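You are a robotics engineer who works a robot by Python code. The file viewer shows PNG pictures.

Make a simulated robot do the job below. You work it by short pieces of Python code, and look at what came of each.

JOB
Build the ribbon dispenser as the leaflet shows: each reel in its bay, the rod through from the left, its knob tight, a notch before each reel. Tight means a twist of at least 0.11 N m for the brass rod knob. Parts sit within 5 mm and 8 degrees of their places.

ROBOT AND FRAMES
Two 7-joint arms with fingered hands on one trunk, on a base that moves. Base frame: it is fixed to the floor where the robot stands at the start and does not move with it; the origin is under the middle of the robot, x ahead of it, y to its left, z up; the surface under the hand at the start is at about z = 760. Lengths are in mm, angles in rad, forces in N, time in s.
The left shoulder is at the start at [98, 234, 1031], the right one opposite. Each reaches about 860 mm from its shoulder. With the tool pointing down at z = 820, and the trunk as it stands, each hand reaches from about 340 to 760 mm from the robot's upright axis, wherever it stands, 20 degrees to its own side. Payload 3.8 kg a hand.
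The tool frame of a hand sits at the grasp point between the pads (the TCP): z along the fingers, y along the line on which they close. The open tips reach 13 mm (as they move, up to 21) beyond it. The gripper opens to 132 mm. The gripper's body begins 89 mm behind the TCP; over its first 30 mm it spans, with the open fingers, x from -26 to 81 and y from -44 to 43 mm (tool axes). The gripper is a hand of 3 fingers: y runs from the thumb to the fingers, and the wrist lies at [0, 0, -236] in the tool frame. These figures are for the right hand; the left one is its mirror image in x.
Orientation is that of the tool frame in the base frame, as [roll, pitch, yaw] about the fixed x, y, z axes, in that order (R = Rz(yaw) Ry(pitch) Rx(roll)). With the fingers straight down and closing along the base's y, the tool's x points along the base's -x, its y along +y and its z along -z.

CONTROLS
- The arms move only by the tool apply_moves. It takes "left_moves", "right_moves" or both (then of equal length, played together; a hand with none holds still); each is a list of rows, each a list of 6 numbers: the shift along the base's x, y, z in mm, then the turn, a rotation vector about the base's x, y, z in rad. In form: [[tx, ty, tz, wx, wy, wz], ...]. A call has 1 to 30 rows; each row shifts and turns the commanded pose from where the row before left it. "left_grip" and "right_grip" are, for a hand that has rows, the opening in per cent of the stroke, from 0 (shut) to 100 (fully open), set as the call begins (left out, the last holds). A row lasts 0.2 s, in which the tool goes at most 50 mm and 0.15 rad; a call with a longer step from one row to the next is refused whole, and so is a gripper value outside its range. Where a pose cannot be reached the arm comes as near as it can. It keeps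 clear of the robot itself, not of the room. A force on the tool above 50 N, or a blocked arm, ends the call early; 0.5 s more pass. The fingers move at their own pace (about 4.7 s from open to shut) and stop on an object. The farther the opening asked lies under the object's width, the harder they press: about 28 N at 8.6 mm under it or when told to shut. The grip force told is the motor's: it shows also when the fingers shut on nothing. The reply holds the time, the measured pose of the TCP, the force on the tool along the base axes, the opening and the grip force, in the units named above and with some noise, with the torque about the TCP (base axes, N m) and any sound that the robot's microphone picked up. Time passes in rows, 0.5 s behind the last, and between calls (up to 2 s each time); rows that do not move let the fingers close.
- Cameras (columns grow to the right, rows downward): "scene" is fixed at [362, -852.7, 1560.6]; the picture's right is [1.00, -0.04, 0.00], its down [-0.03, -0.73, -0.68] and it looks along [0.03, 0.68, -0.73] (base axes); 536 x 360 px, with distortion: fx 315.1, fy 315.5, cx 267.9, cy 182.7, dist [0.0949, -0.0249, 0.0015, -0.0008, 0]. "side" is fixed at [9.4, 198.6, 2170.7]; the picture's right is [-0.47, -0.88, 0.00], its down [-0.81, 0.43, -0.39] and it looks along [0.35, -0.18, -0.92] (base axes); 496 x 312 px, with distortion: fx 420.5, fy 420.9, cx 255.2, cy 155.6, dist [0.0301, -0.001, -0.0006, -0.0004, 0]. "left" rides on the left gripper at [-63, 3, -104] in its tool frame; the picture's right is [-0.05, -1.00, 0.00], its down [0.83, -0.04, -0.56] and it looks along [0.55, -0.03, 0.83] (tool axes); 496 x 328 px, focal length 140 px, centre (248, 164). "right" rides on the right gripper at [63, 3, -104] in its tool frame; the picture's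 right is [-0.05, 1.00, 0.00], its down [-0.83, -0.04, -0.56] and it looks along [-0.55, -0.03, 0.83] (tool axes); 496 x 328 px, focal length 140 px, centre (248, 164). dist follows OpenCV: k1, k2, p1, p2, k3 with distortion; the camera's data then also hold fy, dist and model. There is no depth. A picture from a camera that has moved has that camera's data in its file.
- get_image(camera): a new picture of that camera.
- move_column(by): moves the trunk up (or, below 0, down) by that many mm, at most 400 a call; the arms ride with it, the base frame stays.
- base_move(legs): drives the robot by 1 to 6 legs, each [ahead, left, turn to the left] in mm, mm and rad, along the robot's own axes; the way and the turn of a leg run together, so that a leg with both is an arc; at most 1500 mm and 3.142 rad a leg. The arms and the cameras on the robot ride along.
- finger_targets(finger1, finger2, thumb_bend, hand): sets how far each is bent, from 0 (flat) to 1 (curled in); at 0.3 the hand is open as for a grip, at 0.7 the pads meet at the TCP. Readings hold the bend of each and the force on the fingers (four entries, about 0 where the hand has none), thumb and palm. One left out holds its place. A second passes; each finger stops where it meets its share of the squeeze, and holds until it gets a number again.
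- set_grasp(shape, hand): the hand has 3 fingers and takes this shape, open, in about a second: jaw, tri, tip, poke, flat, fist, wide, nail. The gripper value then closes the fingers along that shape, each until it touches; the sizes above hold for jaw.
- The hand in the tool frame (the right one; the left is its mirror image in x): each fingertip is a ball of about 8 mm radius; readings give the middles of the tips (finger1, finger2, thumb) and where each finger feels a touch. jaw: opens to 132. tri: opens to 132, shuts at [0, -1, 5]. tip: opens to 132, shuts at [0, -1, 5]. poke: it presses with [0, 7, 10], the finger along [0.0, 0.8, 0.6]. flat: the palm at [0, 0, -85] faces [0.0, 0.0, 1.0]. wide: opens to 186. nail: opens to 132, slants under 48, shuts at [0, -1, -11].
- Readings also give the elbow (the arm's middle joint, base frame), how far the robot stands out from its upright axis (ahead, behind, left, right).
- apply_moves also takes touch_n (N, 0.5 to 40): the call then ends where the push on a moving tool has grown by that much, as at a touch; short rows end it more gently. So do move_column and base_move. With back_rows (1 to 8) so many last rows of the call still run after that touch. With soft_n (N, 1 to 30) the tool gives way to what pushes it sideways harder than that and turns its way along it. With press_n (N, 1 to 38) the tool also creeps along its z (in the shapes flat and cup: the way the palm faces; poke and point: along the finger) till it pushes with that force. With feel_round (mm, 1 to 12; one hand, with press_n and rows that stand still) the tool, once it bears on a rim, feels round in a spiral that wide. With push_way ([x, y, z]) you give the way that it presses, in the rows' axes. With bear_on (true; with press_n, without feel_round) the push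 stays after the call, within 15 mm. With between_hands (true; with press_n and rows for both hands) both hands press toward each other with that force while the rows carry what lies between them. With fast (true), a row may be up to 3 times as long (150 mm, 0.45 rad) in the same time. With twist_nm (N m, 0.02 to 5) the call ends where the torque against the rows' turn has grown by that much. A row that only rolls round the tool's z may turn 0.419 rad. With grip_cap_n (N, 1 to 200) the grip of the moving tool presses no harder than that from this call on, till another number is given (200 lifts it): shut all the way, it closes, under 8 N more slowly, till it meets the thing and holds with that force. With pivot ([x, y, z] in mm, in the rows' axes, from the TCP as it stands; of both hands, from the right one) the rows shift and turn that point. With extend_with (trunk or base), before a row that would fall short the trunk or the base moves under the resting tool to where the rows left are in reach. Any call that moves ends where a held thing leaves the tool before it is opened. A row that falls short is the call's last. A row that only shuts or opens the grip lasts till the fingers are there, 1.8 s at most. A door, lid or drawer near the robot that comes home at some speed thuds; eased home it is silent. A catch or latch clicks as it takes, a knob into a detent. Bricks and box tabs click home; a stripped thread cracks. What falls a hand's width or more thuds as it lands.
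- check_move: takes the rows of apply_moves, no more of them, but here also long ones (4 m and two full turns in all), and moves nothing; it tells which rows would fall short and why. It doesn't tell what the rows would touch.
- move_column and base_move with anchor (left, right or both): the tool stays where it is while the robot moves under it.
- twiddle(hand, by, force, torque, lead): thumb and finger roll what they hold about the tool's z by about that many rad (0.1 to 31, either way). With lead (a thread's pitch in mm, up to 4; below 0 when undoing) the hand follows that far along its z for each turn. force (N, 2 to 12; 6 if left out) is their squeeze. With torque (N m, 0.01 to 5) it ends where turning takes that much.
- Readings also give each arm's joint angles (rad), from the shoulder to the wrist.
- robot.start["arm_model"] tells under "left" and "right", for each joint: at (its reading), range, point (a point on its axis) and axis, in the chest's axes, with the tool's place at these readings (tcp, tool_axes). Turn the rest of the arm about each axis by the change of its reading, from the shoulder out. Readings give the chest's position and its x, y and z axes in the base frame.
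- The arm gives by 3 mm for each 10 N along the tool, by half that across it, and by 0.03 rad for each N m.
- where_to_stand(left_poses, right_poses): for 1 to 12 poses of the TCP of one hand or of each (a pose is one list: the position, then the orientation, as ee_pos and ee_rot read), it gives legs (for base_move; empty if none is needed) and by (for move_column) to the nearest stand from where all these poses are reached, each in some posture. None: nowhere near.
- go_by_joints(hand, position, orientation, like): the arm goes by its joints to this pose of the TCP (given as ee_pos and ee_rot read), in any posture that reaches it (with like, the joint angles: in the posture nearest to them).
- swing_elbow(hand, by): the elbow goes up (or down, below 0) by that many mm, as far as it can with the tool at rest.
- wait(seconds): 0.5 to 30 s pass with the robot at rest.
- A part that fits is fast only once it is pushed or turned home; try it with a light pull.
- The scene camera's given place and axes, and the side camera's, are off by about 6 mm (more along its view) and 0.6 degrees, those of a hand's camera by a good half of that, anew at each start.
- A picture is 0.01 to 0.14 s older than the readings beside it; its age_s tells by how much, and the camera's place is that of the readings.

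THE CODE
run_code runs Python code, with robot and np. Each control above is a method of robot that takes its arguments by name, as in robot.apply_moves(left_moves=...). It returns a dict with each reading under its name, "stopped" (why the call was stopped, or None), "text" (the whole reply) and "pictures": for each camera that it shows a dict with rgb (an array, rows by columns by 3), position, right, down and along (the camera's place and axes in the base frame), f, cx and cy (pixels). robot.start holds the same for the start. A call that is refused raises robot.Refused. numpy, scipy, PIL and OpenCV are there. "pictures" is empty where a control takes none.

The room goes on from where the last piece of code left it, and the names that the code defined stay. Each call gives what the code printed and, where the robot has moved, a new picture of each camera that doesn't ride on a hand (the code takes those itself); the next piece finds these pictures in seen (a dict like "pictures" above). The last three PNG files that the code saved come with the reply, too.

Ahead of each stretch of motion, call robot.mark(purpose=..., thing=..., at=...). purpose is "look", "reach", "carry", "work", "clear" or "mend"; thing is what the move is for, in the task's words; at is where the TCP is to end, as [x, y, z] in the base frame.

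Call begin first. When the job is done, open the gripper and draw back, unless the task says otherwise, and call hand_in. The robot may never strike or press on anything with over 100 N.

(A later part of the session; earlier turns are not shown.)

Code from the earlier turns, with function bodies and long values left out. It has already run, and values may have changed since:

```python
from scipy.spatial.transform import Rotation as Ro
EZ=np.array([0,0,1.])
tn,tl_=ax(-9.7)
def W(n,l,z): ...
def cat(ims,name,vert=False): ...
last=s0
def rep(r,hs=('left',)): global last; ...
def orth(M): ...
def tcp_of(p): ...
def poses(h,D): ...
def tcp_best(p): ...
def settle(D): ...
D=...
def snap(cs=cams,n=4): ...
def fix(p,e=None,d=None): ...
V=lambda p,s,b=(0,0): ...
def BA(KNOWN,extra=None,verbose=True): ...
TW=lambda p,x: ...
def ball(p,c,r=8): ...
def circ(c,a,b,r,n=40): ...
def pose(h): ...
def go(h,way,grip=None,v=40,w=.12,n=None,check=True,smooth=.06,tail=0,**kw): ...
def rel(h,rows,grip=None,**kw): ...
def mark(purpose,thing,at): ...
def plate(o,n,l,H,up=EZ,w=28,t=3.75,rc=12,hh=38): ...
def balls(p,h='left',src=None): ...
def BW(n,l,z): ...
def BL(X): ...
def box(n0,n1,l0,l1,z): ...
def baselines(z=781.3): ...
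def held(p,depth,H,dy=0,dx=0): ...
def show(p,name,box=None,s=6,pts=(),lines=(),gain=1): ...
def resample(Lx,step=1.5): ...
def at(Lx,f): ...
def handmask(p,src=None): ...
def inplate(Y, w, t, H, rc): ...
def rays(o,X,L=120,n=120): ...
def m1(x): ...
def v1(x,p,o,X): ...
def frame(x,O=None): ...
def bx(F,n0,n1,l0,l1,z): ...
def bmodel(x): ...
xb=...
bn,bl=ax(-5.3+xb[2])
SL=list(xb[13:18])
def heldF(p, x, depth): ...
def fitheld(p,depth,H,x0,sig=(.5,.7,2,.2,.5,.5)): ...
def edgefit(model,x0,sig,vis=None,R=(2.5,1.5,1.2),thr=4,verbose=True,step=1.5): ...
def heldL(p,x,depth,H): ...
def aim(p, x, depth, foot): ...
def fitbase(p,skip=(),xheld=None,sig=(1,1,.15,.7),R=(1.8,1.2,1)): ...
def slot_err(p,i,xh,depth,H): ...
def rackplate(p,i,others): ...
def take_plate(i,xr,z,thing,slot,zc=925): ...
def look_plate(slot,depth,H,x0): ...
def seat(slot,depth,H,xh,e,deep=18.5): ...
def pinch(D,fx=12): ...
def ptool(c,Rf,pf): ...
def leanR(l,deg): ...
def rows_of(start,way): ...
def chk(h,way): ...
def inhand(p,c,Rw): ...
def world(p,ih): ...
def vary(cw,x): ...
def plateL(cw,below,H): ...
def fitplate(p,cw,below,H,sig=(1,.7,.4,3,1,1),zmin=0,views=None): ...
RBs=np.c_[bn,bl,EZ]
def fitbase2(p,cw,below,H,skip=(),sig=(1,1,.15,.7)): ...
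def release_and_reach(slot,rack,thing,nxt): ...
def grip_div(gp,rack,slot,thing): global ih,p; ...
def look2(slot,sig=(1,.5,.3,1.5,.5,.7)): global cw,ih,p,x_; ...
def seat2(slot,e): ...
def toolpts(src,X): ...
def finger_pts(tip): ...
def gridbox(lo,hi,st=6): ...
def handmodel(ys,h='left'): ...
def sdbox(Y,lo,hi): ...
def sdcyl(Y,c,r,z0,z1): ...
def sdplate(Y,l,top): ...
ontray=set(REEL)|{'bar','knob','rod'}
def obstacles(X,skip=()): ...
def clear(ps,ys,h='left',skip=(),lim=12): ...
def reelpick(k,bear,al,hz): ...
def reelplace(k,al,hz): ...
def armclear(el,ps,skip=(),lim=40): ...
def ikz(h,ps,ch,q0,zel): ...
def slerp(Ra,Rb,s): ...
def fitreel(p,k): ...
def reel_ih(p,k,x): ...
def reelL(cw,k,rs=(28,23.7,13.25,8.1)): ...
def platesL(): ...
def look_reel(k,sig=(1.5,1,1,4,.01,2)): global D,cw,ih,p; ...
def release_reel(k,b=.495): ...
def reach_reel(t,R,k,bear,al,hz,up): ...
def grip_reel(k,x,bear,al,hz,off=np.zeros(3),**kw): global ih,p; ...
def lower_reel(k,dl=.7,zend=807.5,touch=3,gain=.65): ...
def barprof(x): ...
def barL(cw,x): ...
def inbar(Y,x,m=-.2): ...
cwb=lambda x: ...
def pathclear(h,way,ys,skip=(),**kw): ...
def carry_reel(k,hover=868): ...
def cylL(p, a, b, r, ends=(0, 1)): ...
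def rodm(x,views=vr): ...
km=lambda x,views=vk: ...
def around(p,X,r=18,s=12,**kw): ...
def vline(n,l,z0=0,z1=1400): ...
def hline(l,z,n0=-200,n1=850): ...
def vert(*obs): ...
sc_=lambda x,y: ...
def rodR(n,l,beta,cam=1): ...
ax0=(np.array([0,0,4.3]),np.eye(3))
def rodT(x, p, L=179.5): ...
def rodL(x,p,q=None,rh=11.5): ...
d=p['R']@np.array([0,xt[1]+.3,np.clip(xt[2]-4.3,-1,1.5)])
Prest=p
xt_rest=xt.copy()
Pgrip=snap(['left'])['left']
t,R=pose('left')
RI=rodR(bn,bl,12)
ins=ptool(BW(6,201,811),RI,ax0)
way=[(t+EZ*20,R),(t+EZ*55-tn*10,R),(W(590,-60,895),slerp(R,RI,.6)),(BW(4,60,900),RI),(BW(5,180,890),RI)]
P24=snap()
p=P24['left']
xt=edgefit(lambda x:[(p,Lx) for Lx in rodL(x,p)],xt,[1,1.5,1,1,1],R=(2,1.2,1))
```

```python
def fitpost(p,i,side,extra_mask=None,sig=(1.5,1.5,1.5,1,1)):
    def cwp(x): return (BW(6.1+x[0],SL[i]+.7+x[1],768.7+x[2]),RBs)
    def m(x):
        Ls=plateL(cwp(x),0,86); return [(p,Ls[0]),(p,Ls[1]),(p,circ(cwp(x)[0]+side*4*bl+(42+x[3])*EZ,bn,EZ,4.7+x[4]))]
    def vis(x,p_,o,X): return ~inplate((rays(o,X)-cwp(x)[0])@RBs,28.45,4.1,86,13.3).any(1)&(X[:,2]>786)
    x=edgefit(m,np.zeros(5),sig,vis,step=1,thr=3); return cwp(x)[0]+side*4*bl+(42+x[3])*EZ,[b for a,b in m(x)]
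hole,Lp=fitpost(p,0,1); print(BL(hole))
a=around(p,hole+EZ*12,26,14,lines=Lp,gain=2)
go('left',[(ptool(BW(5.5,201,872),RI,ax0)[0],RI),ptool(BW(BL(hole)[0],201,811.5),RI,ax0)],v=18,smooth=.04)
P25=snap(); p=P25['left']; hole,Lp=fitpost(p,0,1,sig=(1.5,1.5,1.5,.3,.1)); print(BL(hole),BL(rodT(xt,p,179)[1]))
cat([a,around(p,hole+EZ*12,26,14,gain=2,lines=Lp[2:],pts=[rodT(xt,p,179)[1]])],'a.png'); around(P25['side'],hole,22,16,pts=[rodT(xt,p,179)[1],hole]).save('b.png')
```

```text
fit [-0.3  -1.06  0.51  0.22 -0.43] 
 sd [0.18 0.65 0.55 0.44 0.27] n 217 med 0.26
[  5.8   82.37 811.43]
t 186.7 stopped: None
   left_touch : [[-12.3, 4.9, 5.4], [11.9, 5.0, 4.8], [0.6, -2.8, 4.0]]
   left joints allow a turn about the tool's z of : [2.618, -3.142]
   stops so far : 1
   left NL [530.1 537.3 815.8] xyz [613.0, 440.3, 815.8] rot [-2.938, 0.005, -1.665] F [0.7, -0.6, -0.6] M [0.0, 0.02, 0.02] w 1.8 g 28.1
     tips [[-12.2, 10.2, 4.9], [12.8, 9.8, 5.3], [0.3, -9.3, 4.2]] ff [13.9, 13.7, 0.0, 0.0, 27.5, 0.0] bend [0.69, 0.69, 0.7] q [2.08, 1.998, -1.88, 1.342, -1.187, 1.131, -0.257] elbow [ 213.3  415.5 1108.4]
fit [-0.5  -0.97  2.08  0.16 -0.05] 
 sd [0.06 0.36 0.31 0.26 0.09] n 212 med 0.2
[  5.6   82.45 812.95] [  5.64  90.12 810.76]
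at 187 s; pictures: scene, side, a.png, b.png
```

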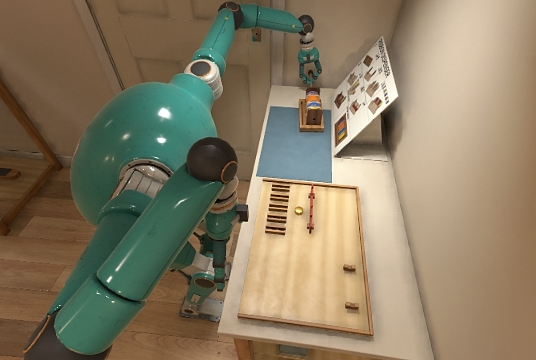

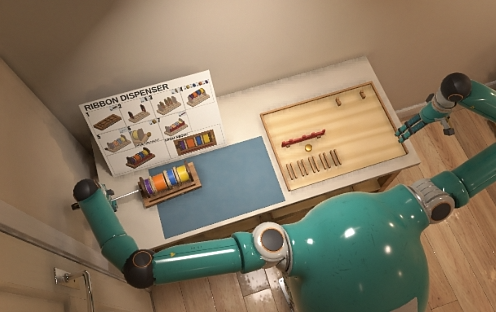

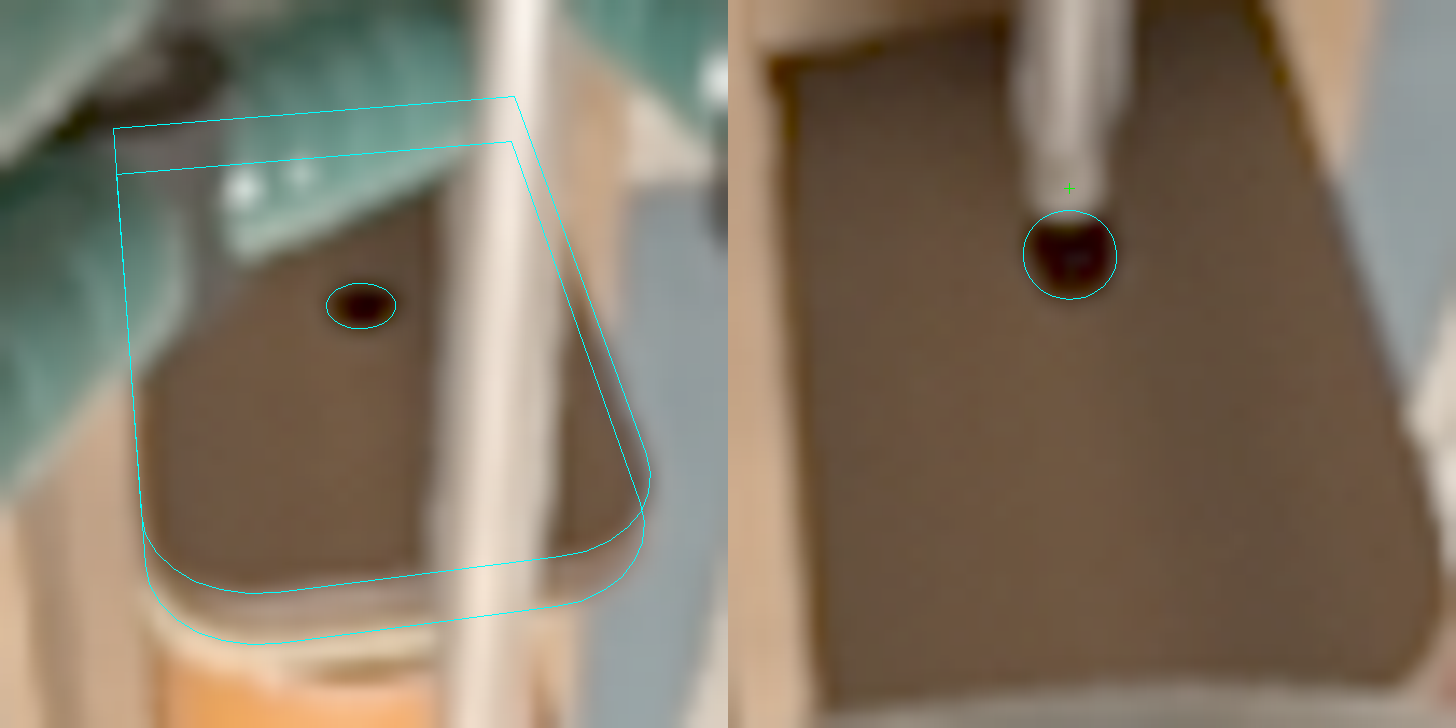

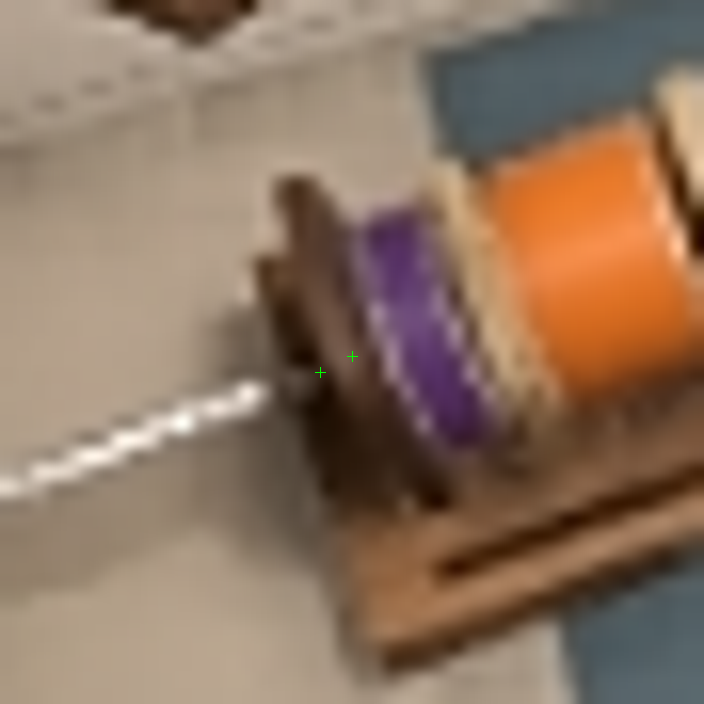

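```python
mark('work','rod',ptool(BW(5.6,107,812.5),RI,ax0)[0])
rel('left',[EZ*1.3-bl*2,-bl*2.5,-bl*2],touch_n=2)
def lookrod():
    global p,D
    D=snap(); p=D['left']; print('tcp',BL(p['tcp']),'tip',BL(rodT(xt,p,179)[1]),'axis',(rodT(xt,p)[2]@RBs*100).round(2))
    cat([around(p,hole+EZ*12,30,12,gain=2,lines=Lp[2:],pts=[rodT(xt,p,179)[1]]),around(D['side'],BW(6,30,812),40,9,lines=bmodel(xb)[:1])],'a.png')
lookrod()
```

```text
t 187.6 stopped: None
   left_touch : [[-12.1, 5.3, 5.4], [11.9, 4.8, 5.3], [-0.8, -3.1, 4.0]]
   left joints allow a turn about the tool's z of : [2.618, -3.142]
   stops so far : 1
   left NL [529.3 531.1 816.3] xyz [611.2, 434.3, 816.3] rot [-2.939, -0.004, -1.666] F [-0.4, -0.3, -1.4] M [0.0, -0.04, 0.01] w 1.8 g 28.8
     tips [[-12.2, 10.2, 4.9], [12.8, 9.8, 5.3], [0.3, -9.3, 4.2]] ff [13.9, 13.6, 0.0, 0.0, 27.5, 0.1] bend [0.69, 0.69, 0.7] q [2.08, 2.007, -1.871, 1.365, -1.19, 1.134, -0.239] elbow [ 210.6  415.1 1110.4]
tcp [  4.14 195.62 815.99] tip [  5.03  84.06 812.27] axis [  -0.08 -100.      0.86]
at 188 s; pictures: scene, side, a.png
```

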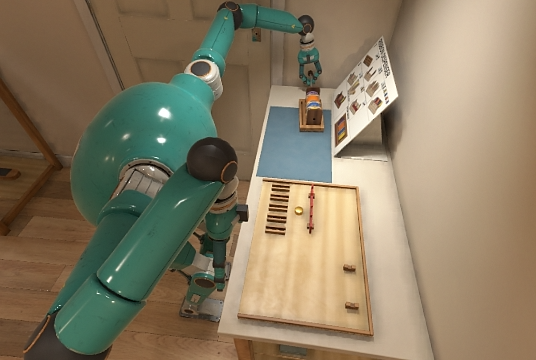

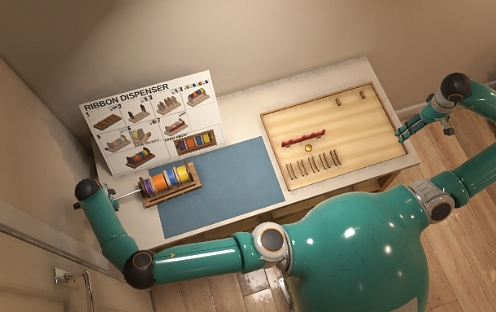

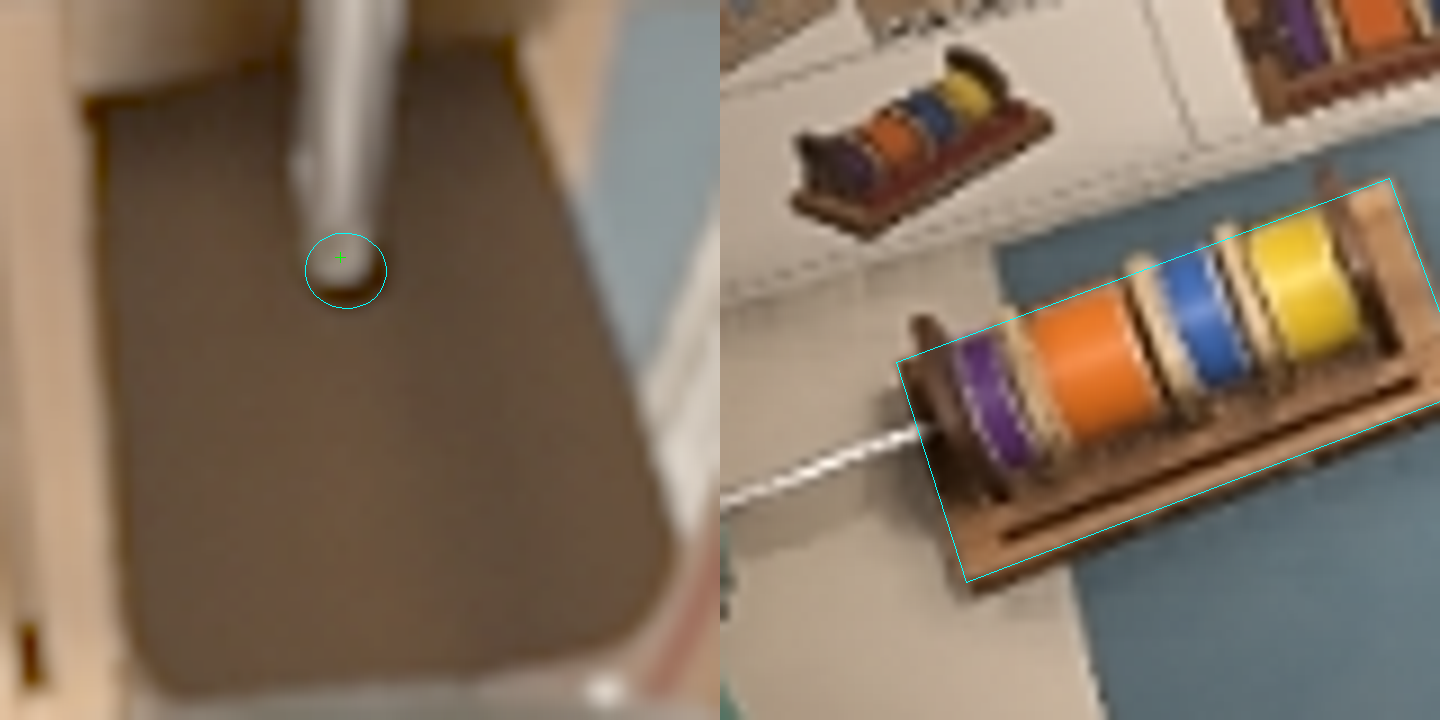

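```python
rel('left',[bn*.6-bl*2]+[-bl*3+EZ*.03]*7,touch_n=2)
lookrod()
```

```text
t 189.7 stopped: None
   left_touch : [[-11.9, 4.8, 5.0], [12.2, 5.6, 4.4], [0.2, -3.1, 4.0]]
   left joints allow a turn about the tool's z of : [2.793, -3.142]
   stops so far : 1
   left NL [532.  507.4 817. ] xyz [609.9, 410.5, 817.0] rot [-2.939, -0.004, -1.666] F [0.6, -0.5, -0.8] M [0.01, -0.01, 0.01] w 1.8 g 28.2
     tips [[-12.2, 10.2, 4.9], [12.8, 9.8, 5.3], [0.3, -9.3, 4.2]] ff [14.1, 13.6, 0.0, 0.1, 27.4, 0.1] bend [0.69, 0.69, 0.7] q [2.077, 2.026, -1.836, 1.461, -1.239, 1.134, -0.147] elbow [ 204.8  420.3 1107.6]
tcp [  5.24 171.75 817.02] tip [  6.09  60.19 813.31] axis [  -0.11 -100.      0.87]
at 190 s; pictures: scene, side, a.png
```

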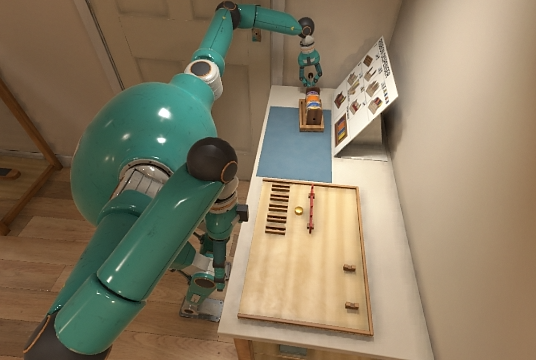

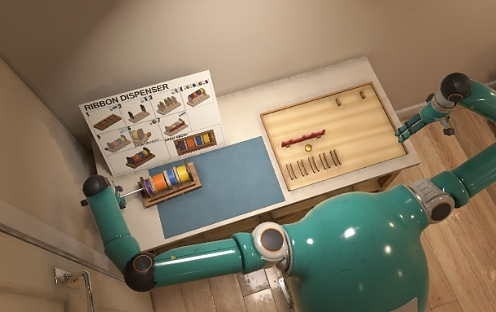

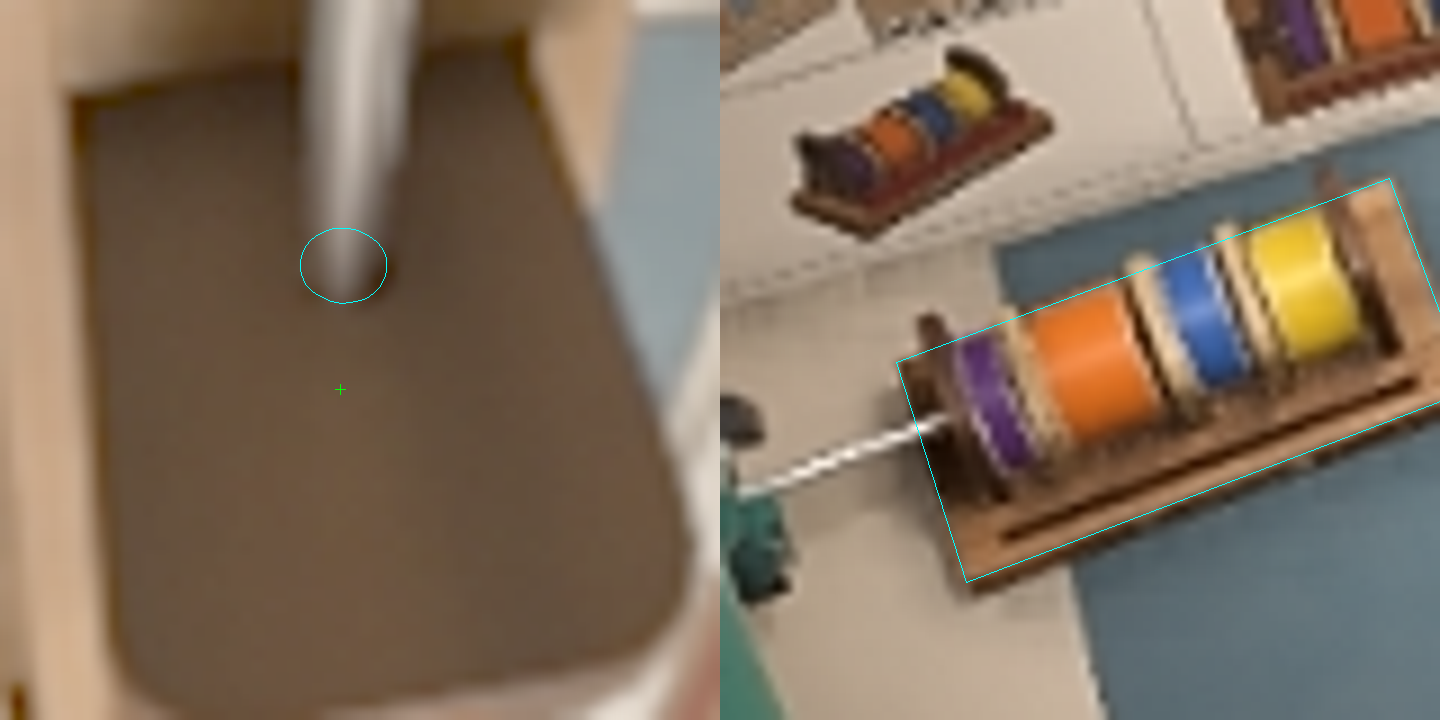

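```python
rel('left',[np.r_[-bl*3,bn*.006]]+[-bl*4.05]*15,touch_n=2)
lookrod()
```

```text
t 193.4 stopped: None
   left_touch : [[-12.3, 4.2, 5.2], [12.1, 3.9, 5.0], [-0.5, -4.6, 3.7]]
   left joints allow a turn about the tool's z of : [2.967, -2.793]
   stops so far : 1
   left NL [535.9 445.4 815. ] xyz [603.3, 348.7, 815.0] rot [-2.938, 0.005, -1.665] F [-0.1, -0.1, -1.6] M [0.0, 0.0, 0.0] w 1.9 g 27.7
     tips [[-12.1, 9.1, 5.7], [11.9, 9.1, 5.0], [0.3, -9.3, 4.2]] ff [14.3, 13.4, 0.0, 0.0, 27.6, 0.1] bend [0.69, 0.69, 0.7] q [2.054, 2.047, -1.761, 1.698, -1.354, 1.127, 0.101] elbow [ 196.9  414.2 1113.5]
tcp [  5.14 108.62 815.4 ] tip [  6.15  -2.9  810.68] axis [   0.04 -100.     -0.03]
at 193 s; pictures: scene, side, a.png
```

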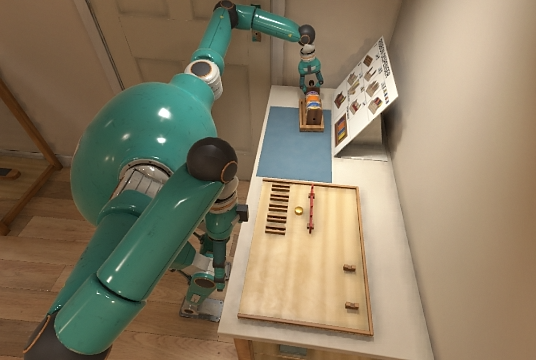

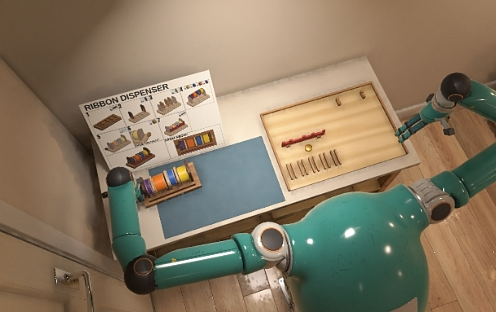

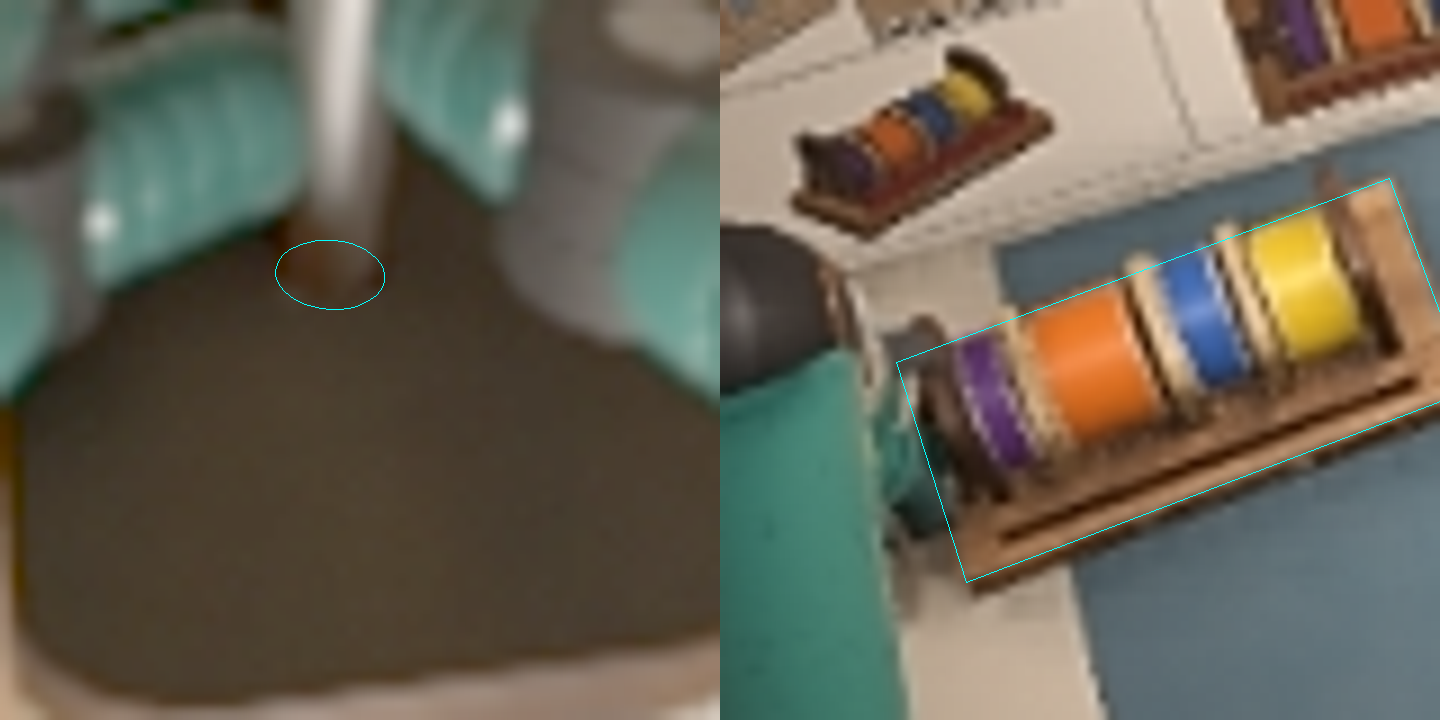

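```python
psi=np.radians(17); PFh=(np.array([-6,0,4.6]),Ro.from_rotvec([0,0,psi]).as_matrix())
RH=Ro.from_rotvec(-bn*np.radians(7)).as_matrix()@rodR(bn,bl,6)
g0=ptool(BW(6,176+10,811.2),RH,PFh); g1=ptool(BW(6,83+10,812),RH,PFh)
print((g0[1][:,2]@RBs),clear(g0,[24,54,24],lim=25),clear(g1,[16.5,54,16.5]))
assert chk('left',[g0,g1])
mark('reach','rod head',g0[0])
rep(robot.finger_targets(finger1=.6,finger2=.42,thumb_bend=.6,hand='left'))
go('left',[g0],v=18)
P26=snap(); p=P26['left']
def headL(x,q): A_=BW(x[0],x[1],x[2]); B_=BW(6,83,812); d=(B_-A_)/np.linalg.norm(B_-A_) if x[1]>110 else -bl; return (cylL(q,A_+6*d,B_-6*d,3.9,()) if x[1]>110 else [])+cylL(q,A_-14.2*d,A_,11.5)
xhd=edgefit(lambda x:[(p,Lx) for Lx in headL(x,p)],[6,176,811],[1.5,1.5,1.5])
show(p,'a.png',(190,100,310,230),8,lines=headL(xhd,p),gain=1.6); print([BL(TW(p,a)) for a in last['left_fingertips']])
```

```text
[ 0.105 -0.121 -0.987] [(14.9, 'cam', 'wall')] [(0.5, 'f1', 'plate0'), (1.9, 'th', 'plate0'), (10.8, 'f2', 'plate1')]
every row is in reach
left fingertips at the last pose, as now bent (base frame): [[593.0, 337.0, 811.0], [598.0, 313.0, 815.0], [613.0, 329.0, 815.0]]
t 194.7 stopped: None
   left_mean force : [0.04, 0.02, -0.02]
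   right_mean force : [0.28, -0.2, -0.29]
   stops so far : 1
   left NL [535.8 445.4 815.2] xyz [603.2, 348.8, 815.2] rot [-2.938, 0.005, -1.665] F [0.0, 0.1, -0.2] M [-0.01, -0.02, 0.02] w 37.0 g 0.1
     tips [[-12.2, 24.5, 6.2], [12.3, 53.8, 6.3], [0.1, -26.5, 3.0]] ff [0.0, 0.0, 0.0, 0.0, 0.0, 0.0] bend [0.6, 0.43, 0.6] q [2.054, 2.047, -1.761, 1.698, -1.354, 1.127, 0.101] elbow [ 196.9  414.2 1113.5]
t 196.4 stopped: None
   left joints allow a turn about the tool's z of : [2.967, -2.967]
   stops so far : 1
   left NL [532.8 519.4 817.8] xyz [612.7, 422.2, 817.8] rot [-3.082, -0.15, -1.369] F [1.1, 0.5, -0.1] M [0.01, -0.03, 0.04] w 36.9 g 0.0
     tips [[-12.2, 24.5, 6.2], [12.1, 53.2, 5.5], [0.1, -26.5, 3.0]] ff [0.0, 0.0, 0.0, 0.0, 0.0, 0.1] bend [0.6, 0.42, 0.6] q [1.979, 1.901, -1.794, 1.185, -1.028, 1.293, -0.04] elbow [ 244.1  412.  1106.3]
fit [  6.38 174.53 812.09] 
 sd [0.27 0.82 0.84] n 102 med 0.64
[array([-19.9 , 186.07, 807.48]), array([-40.28, 154.56, 810.12]), array([ 31.89, 190.14, 815.46])]
at 196 s; pictures: scene, side, a.png
```

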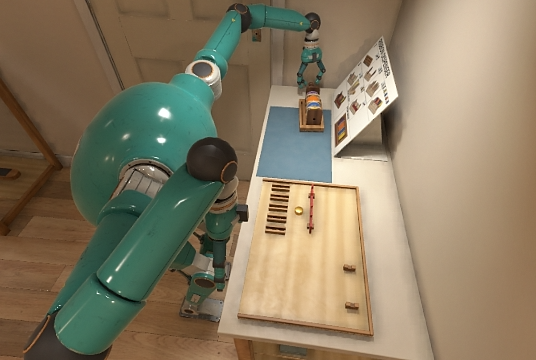

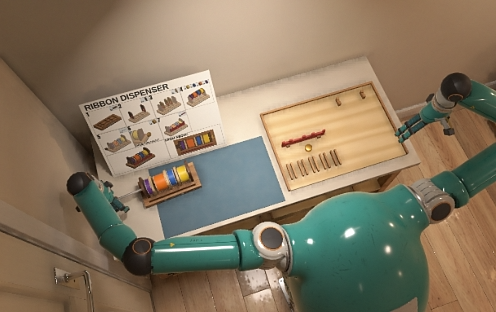

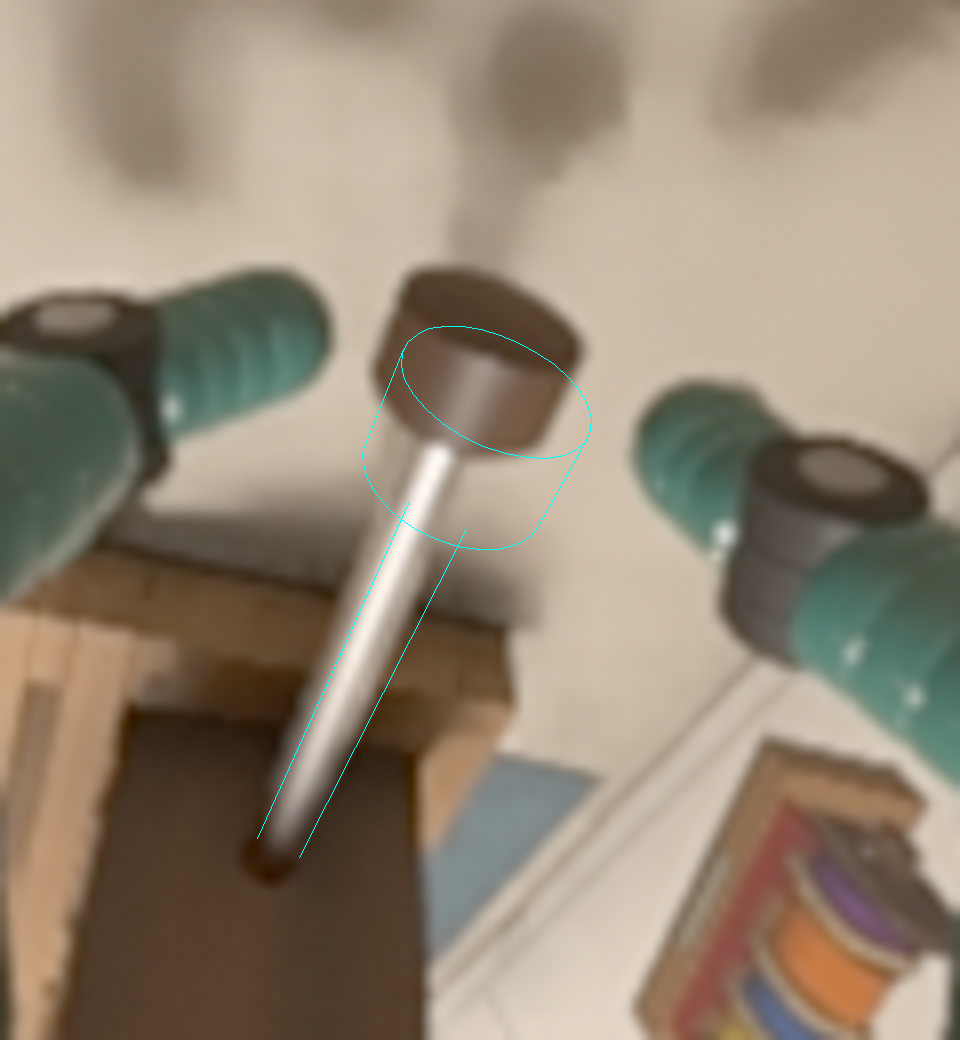

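```python
xhd=edgefit(lambda x:[(p,Lx) for Lx in headL(x,p)],[6,177,798],[2,4,6],R=(4,3,2,1.2,1))
show(p,'a.png',(170,100,310,270),6,lines=headL(xhd,p)+platesL()[:2],gain=1.6)
cat([cat([around(D_['side'],BW(6,40,812),40,9,lines=bmodel(xb)[:1]),around(D_['scene'],BW(6,40,812),30,12)],None) for D_ in(P25,P26)],'b.png',True);
```

```text
fit [  6.95 175.9  799.59] 
 sd [0.14 0.25 0.38] n 106 med 0.52
at 196 s; pictures: a.png, b.png
```

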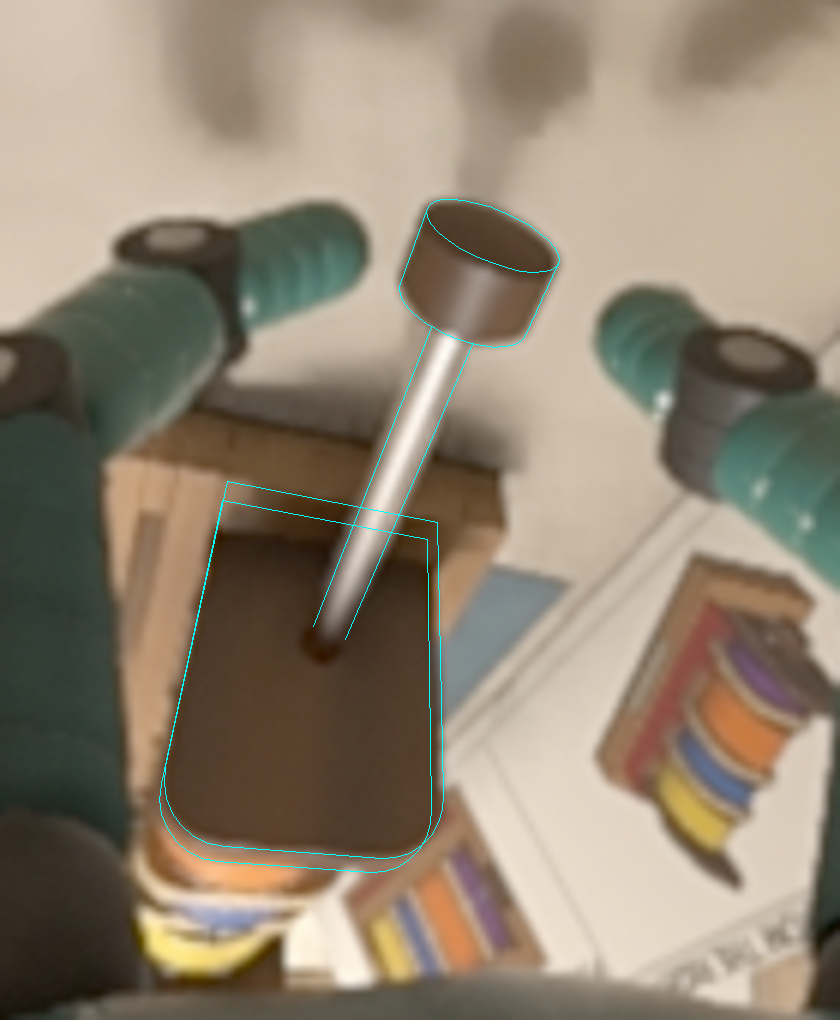

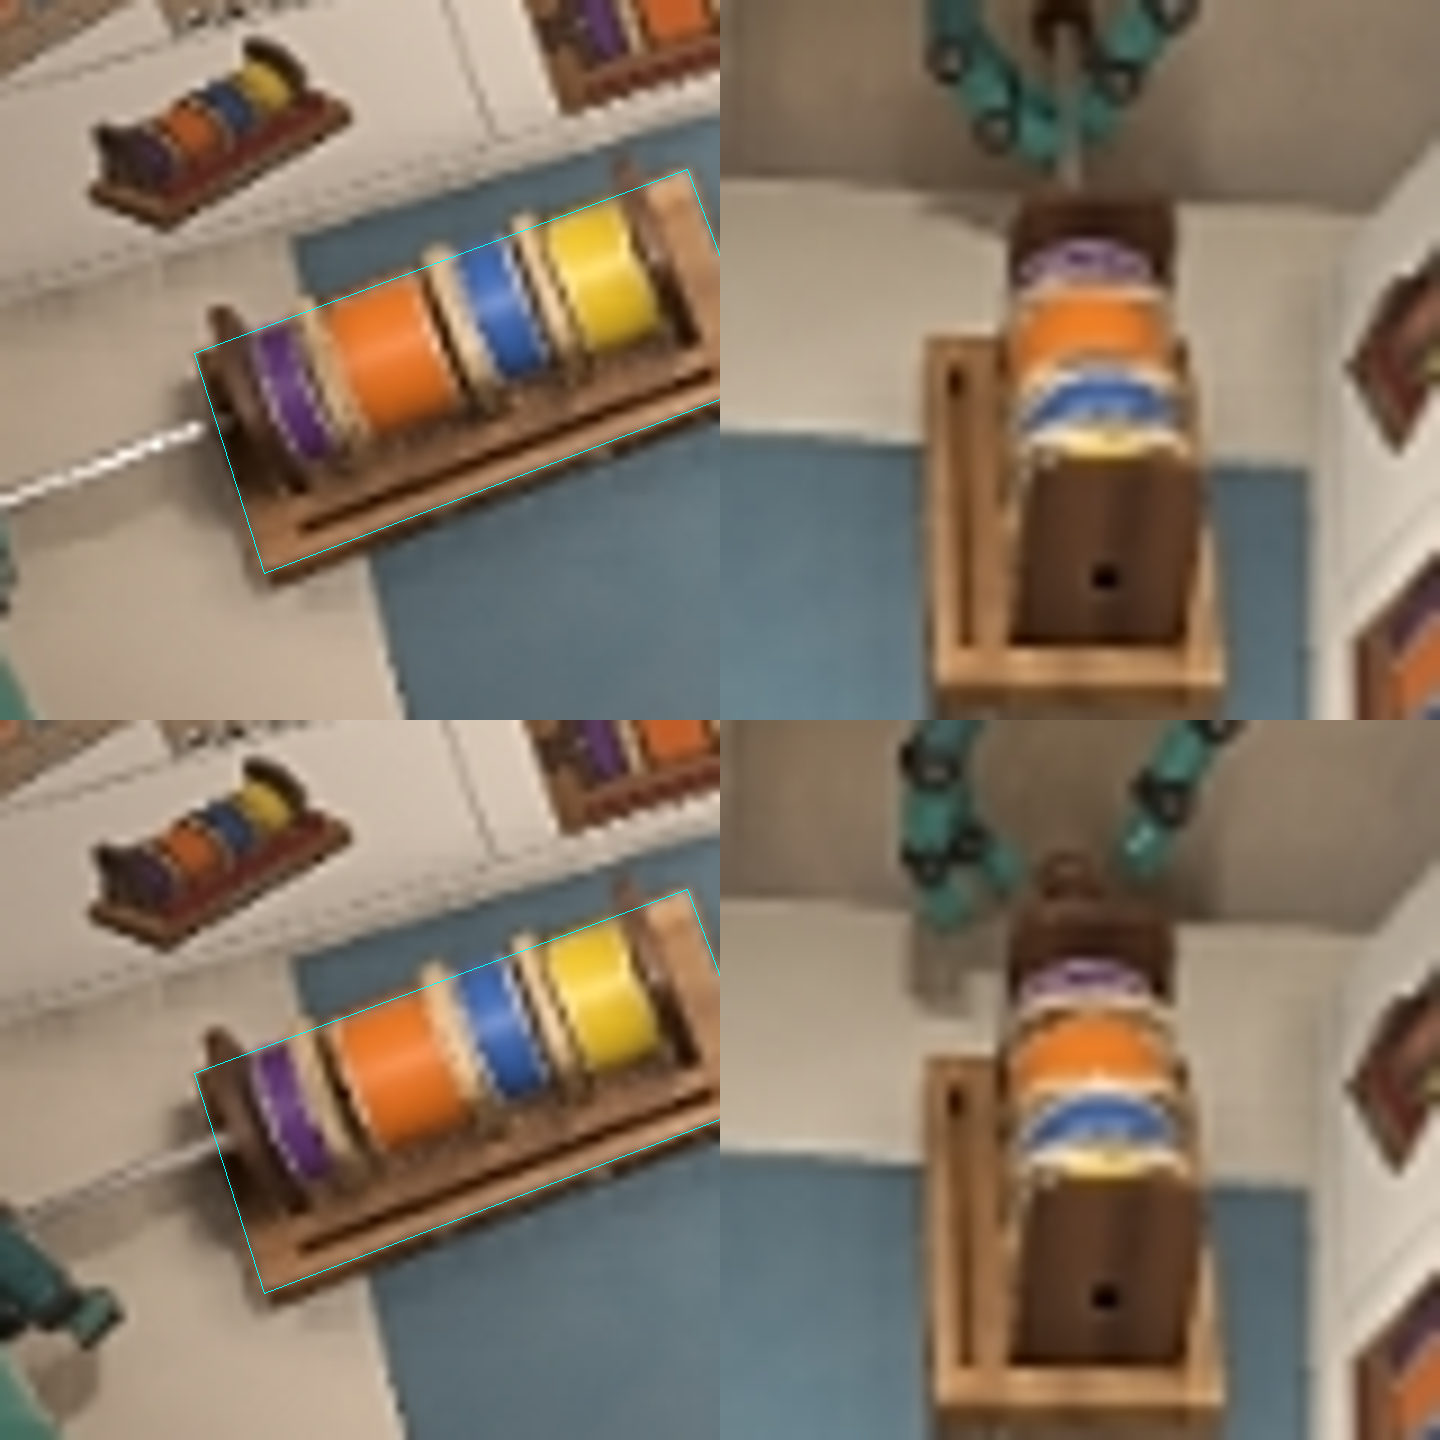

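```python
mark('mend','rod head',g0[0])
c=np.mean([TW(p,last['left_fingertips'][i]) for i in(0,2)],0); d=BW(7,185,798.4)-c; print(d@RBs)
rel('left',[d*.3,d*.4,d*.3])
p=snap(['left'])['left']; xhd=edgefit(lambda x:[(p,Lx) for Lx in headL(x,p)],xhd,[2,1,2]); c=np.mean([TW(p,last['left_fingertips'][i]) for i in(0,2)],0); print(BL(c))
show(p,'a.png',(170,100,310,270),5,lines=headL(xhd,p),gain=1.6)
if np.linalg.norm(BL(c)-(xhd+[0,9,-1.1]))<2.5:
    rep(robot.finger_targets(finger1=.68,thumb_bend=.68,hand='left'))
    p=snap(['left'])['left']; xhd=edgefit(lambda x:[(p,Lx) for Lx in headL(x,p)],xhd,[2,1,2]); print([BL(TW(p,a)) for a in last['left_fingertips']])
    show(p,'b.png',(170,100,310,270),5,lines=headL(xhd,p),gain=1.6)
```

```text
[  1.003  -3.101 -13.068]
t 197.5 stopped: None
   left joints allow a turn about the tool's z of : [2.967, -2.967]
   stops so far : 1
   left NL [534.2 515.9 802.9] xyz [613.5, 418.5, 802.9] rot [-3.08, -0.148, -1.369] F [-0.8, -0.1, -0.2] M [0.02, 0.01, 0.04] w 36.9 g 0.0
     tips [[-12.2, 24.5, 6.2], [12.1, 53.2, 5.5], [0.1, -26.5, 3.0]] ff [0.1, 0.0, 0.0, 0.1, 0.1, 0.0] bend [0.6, 0.42, 0.6] q [1.957, 1.894, -1.805, 1.204, -1.016, 1.251, -0.033] elbow [ 243.1  416.  1102.4]
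fit [  7.32 176.43 799.69] 
 sd [0.13 0.22 0.32] n 118 med 0.58
[  7.34 184.81 798.21]
t 198.8 stopped: None
   left_mean force : [0.36, -0.12, -0.08]
   left_touch : [[-9.2, 19.4, -17.9], None, None]
   right_mean force : [-0.03, -0.07, -0.17]
   stops so far : 1
   left NL [534.  515.8 803. ] xyz [613.3, 418.4, 803.0] rot [-3.08, -0.148, -1.369] F [0.3, 0.2, -0.7] M [-0.04, -0.03, -0.05] w 0.3 g 0.3
     tips [[-12.2, 8.3, 4.8], [12.1, 53.2, 5.5], [-0.4, 1.0, -2.4]] ff [1.0, 0.0, 0.0, 0.1, 0.0, 0.1] bend [0.7, 0.42, 0.74] q [1.957, 1.894, -1.805, 1.204, -1.016, 1.251, -0.033] elbow [ 243.1  416.  1102.4]
fit [  6.05 176.06 798.48] 
 sd [0.38 0.6  0.81] n 61 med 0.61
[array([ -3.45, 187.7 , 796.58]), array([-39.08, 151.14, 796.77]), array([  6.19, 179.62, 805.87])]
at 199 s; pictures: scene, side, a.png, b.png
```

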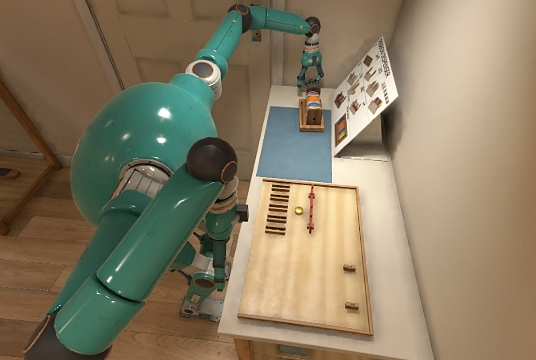

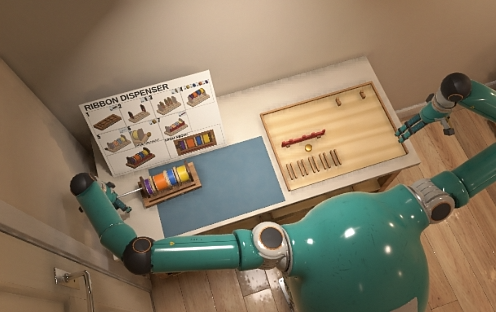

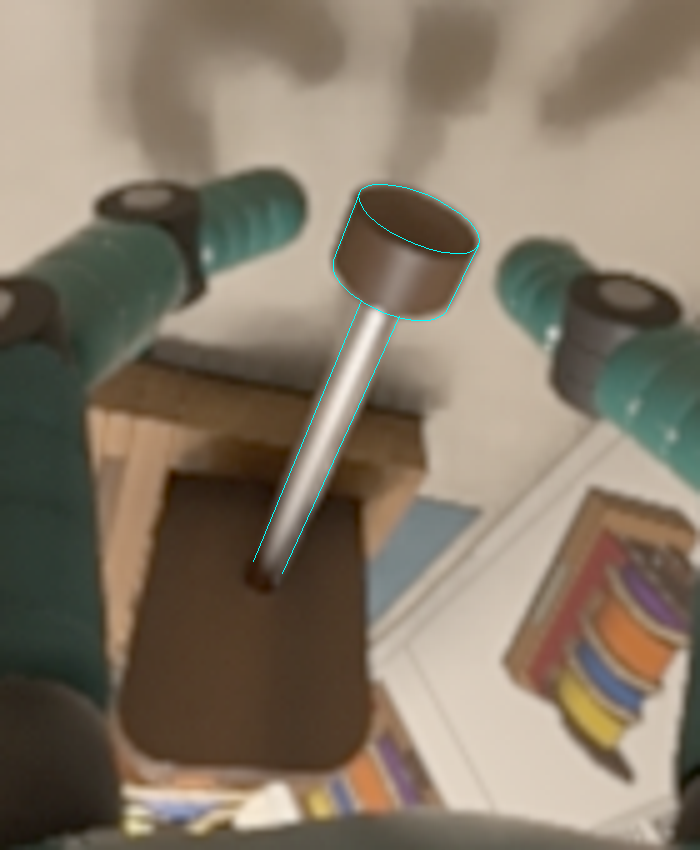

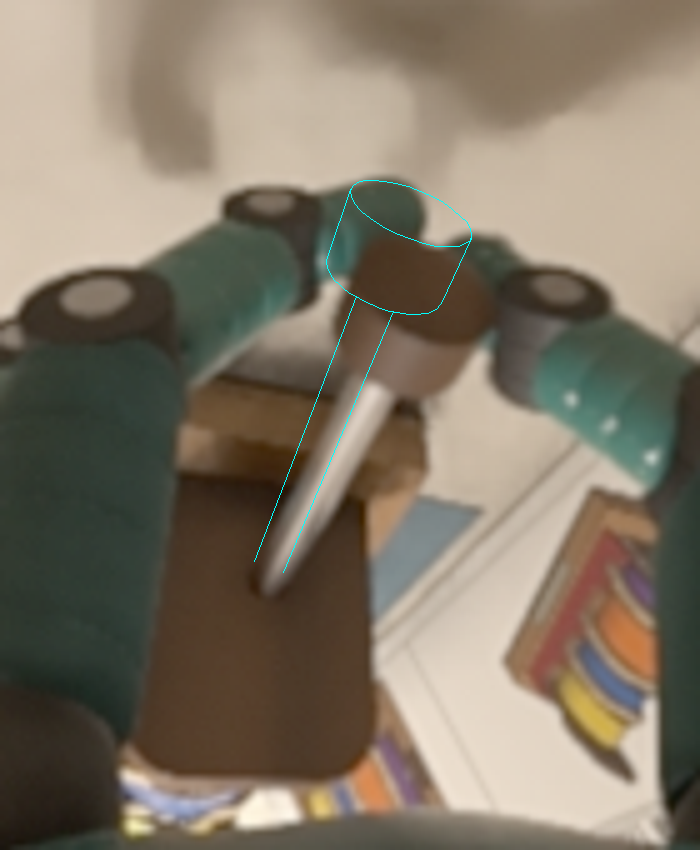

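```python
P27=snap(); p=P27['left']; p['r0']=p['r']; p['r']=dict(p['r']); p['r']['left_fingertips']=[]
xhd=edgefit(lambda x:[(p,Lx) for Lx in headL(x,p)],[8,177,820],[3,3,6],R=(4,3,2,1.2,1))
show(p,'a.png',(170,100,310,270),6,lines=headL(xhd,p)+platesL()[:2],gain=1.6)
cat([cat([around(D_['side'],BW(6,40,812),40,9,lines=bmodel(xb)[:1]),around(D_['scene'],BW(6,40,812),30,12)],None) for D_ in(P27,)],'b.png',True);
```

```text
fit [  6.48 177.19 818.06] 
 sd [0.14 0.35 0.33] n 144 med 0.67
at 199 s; pictures: a.png, b.png
```

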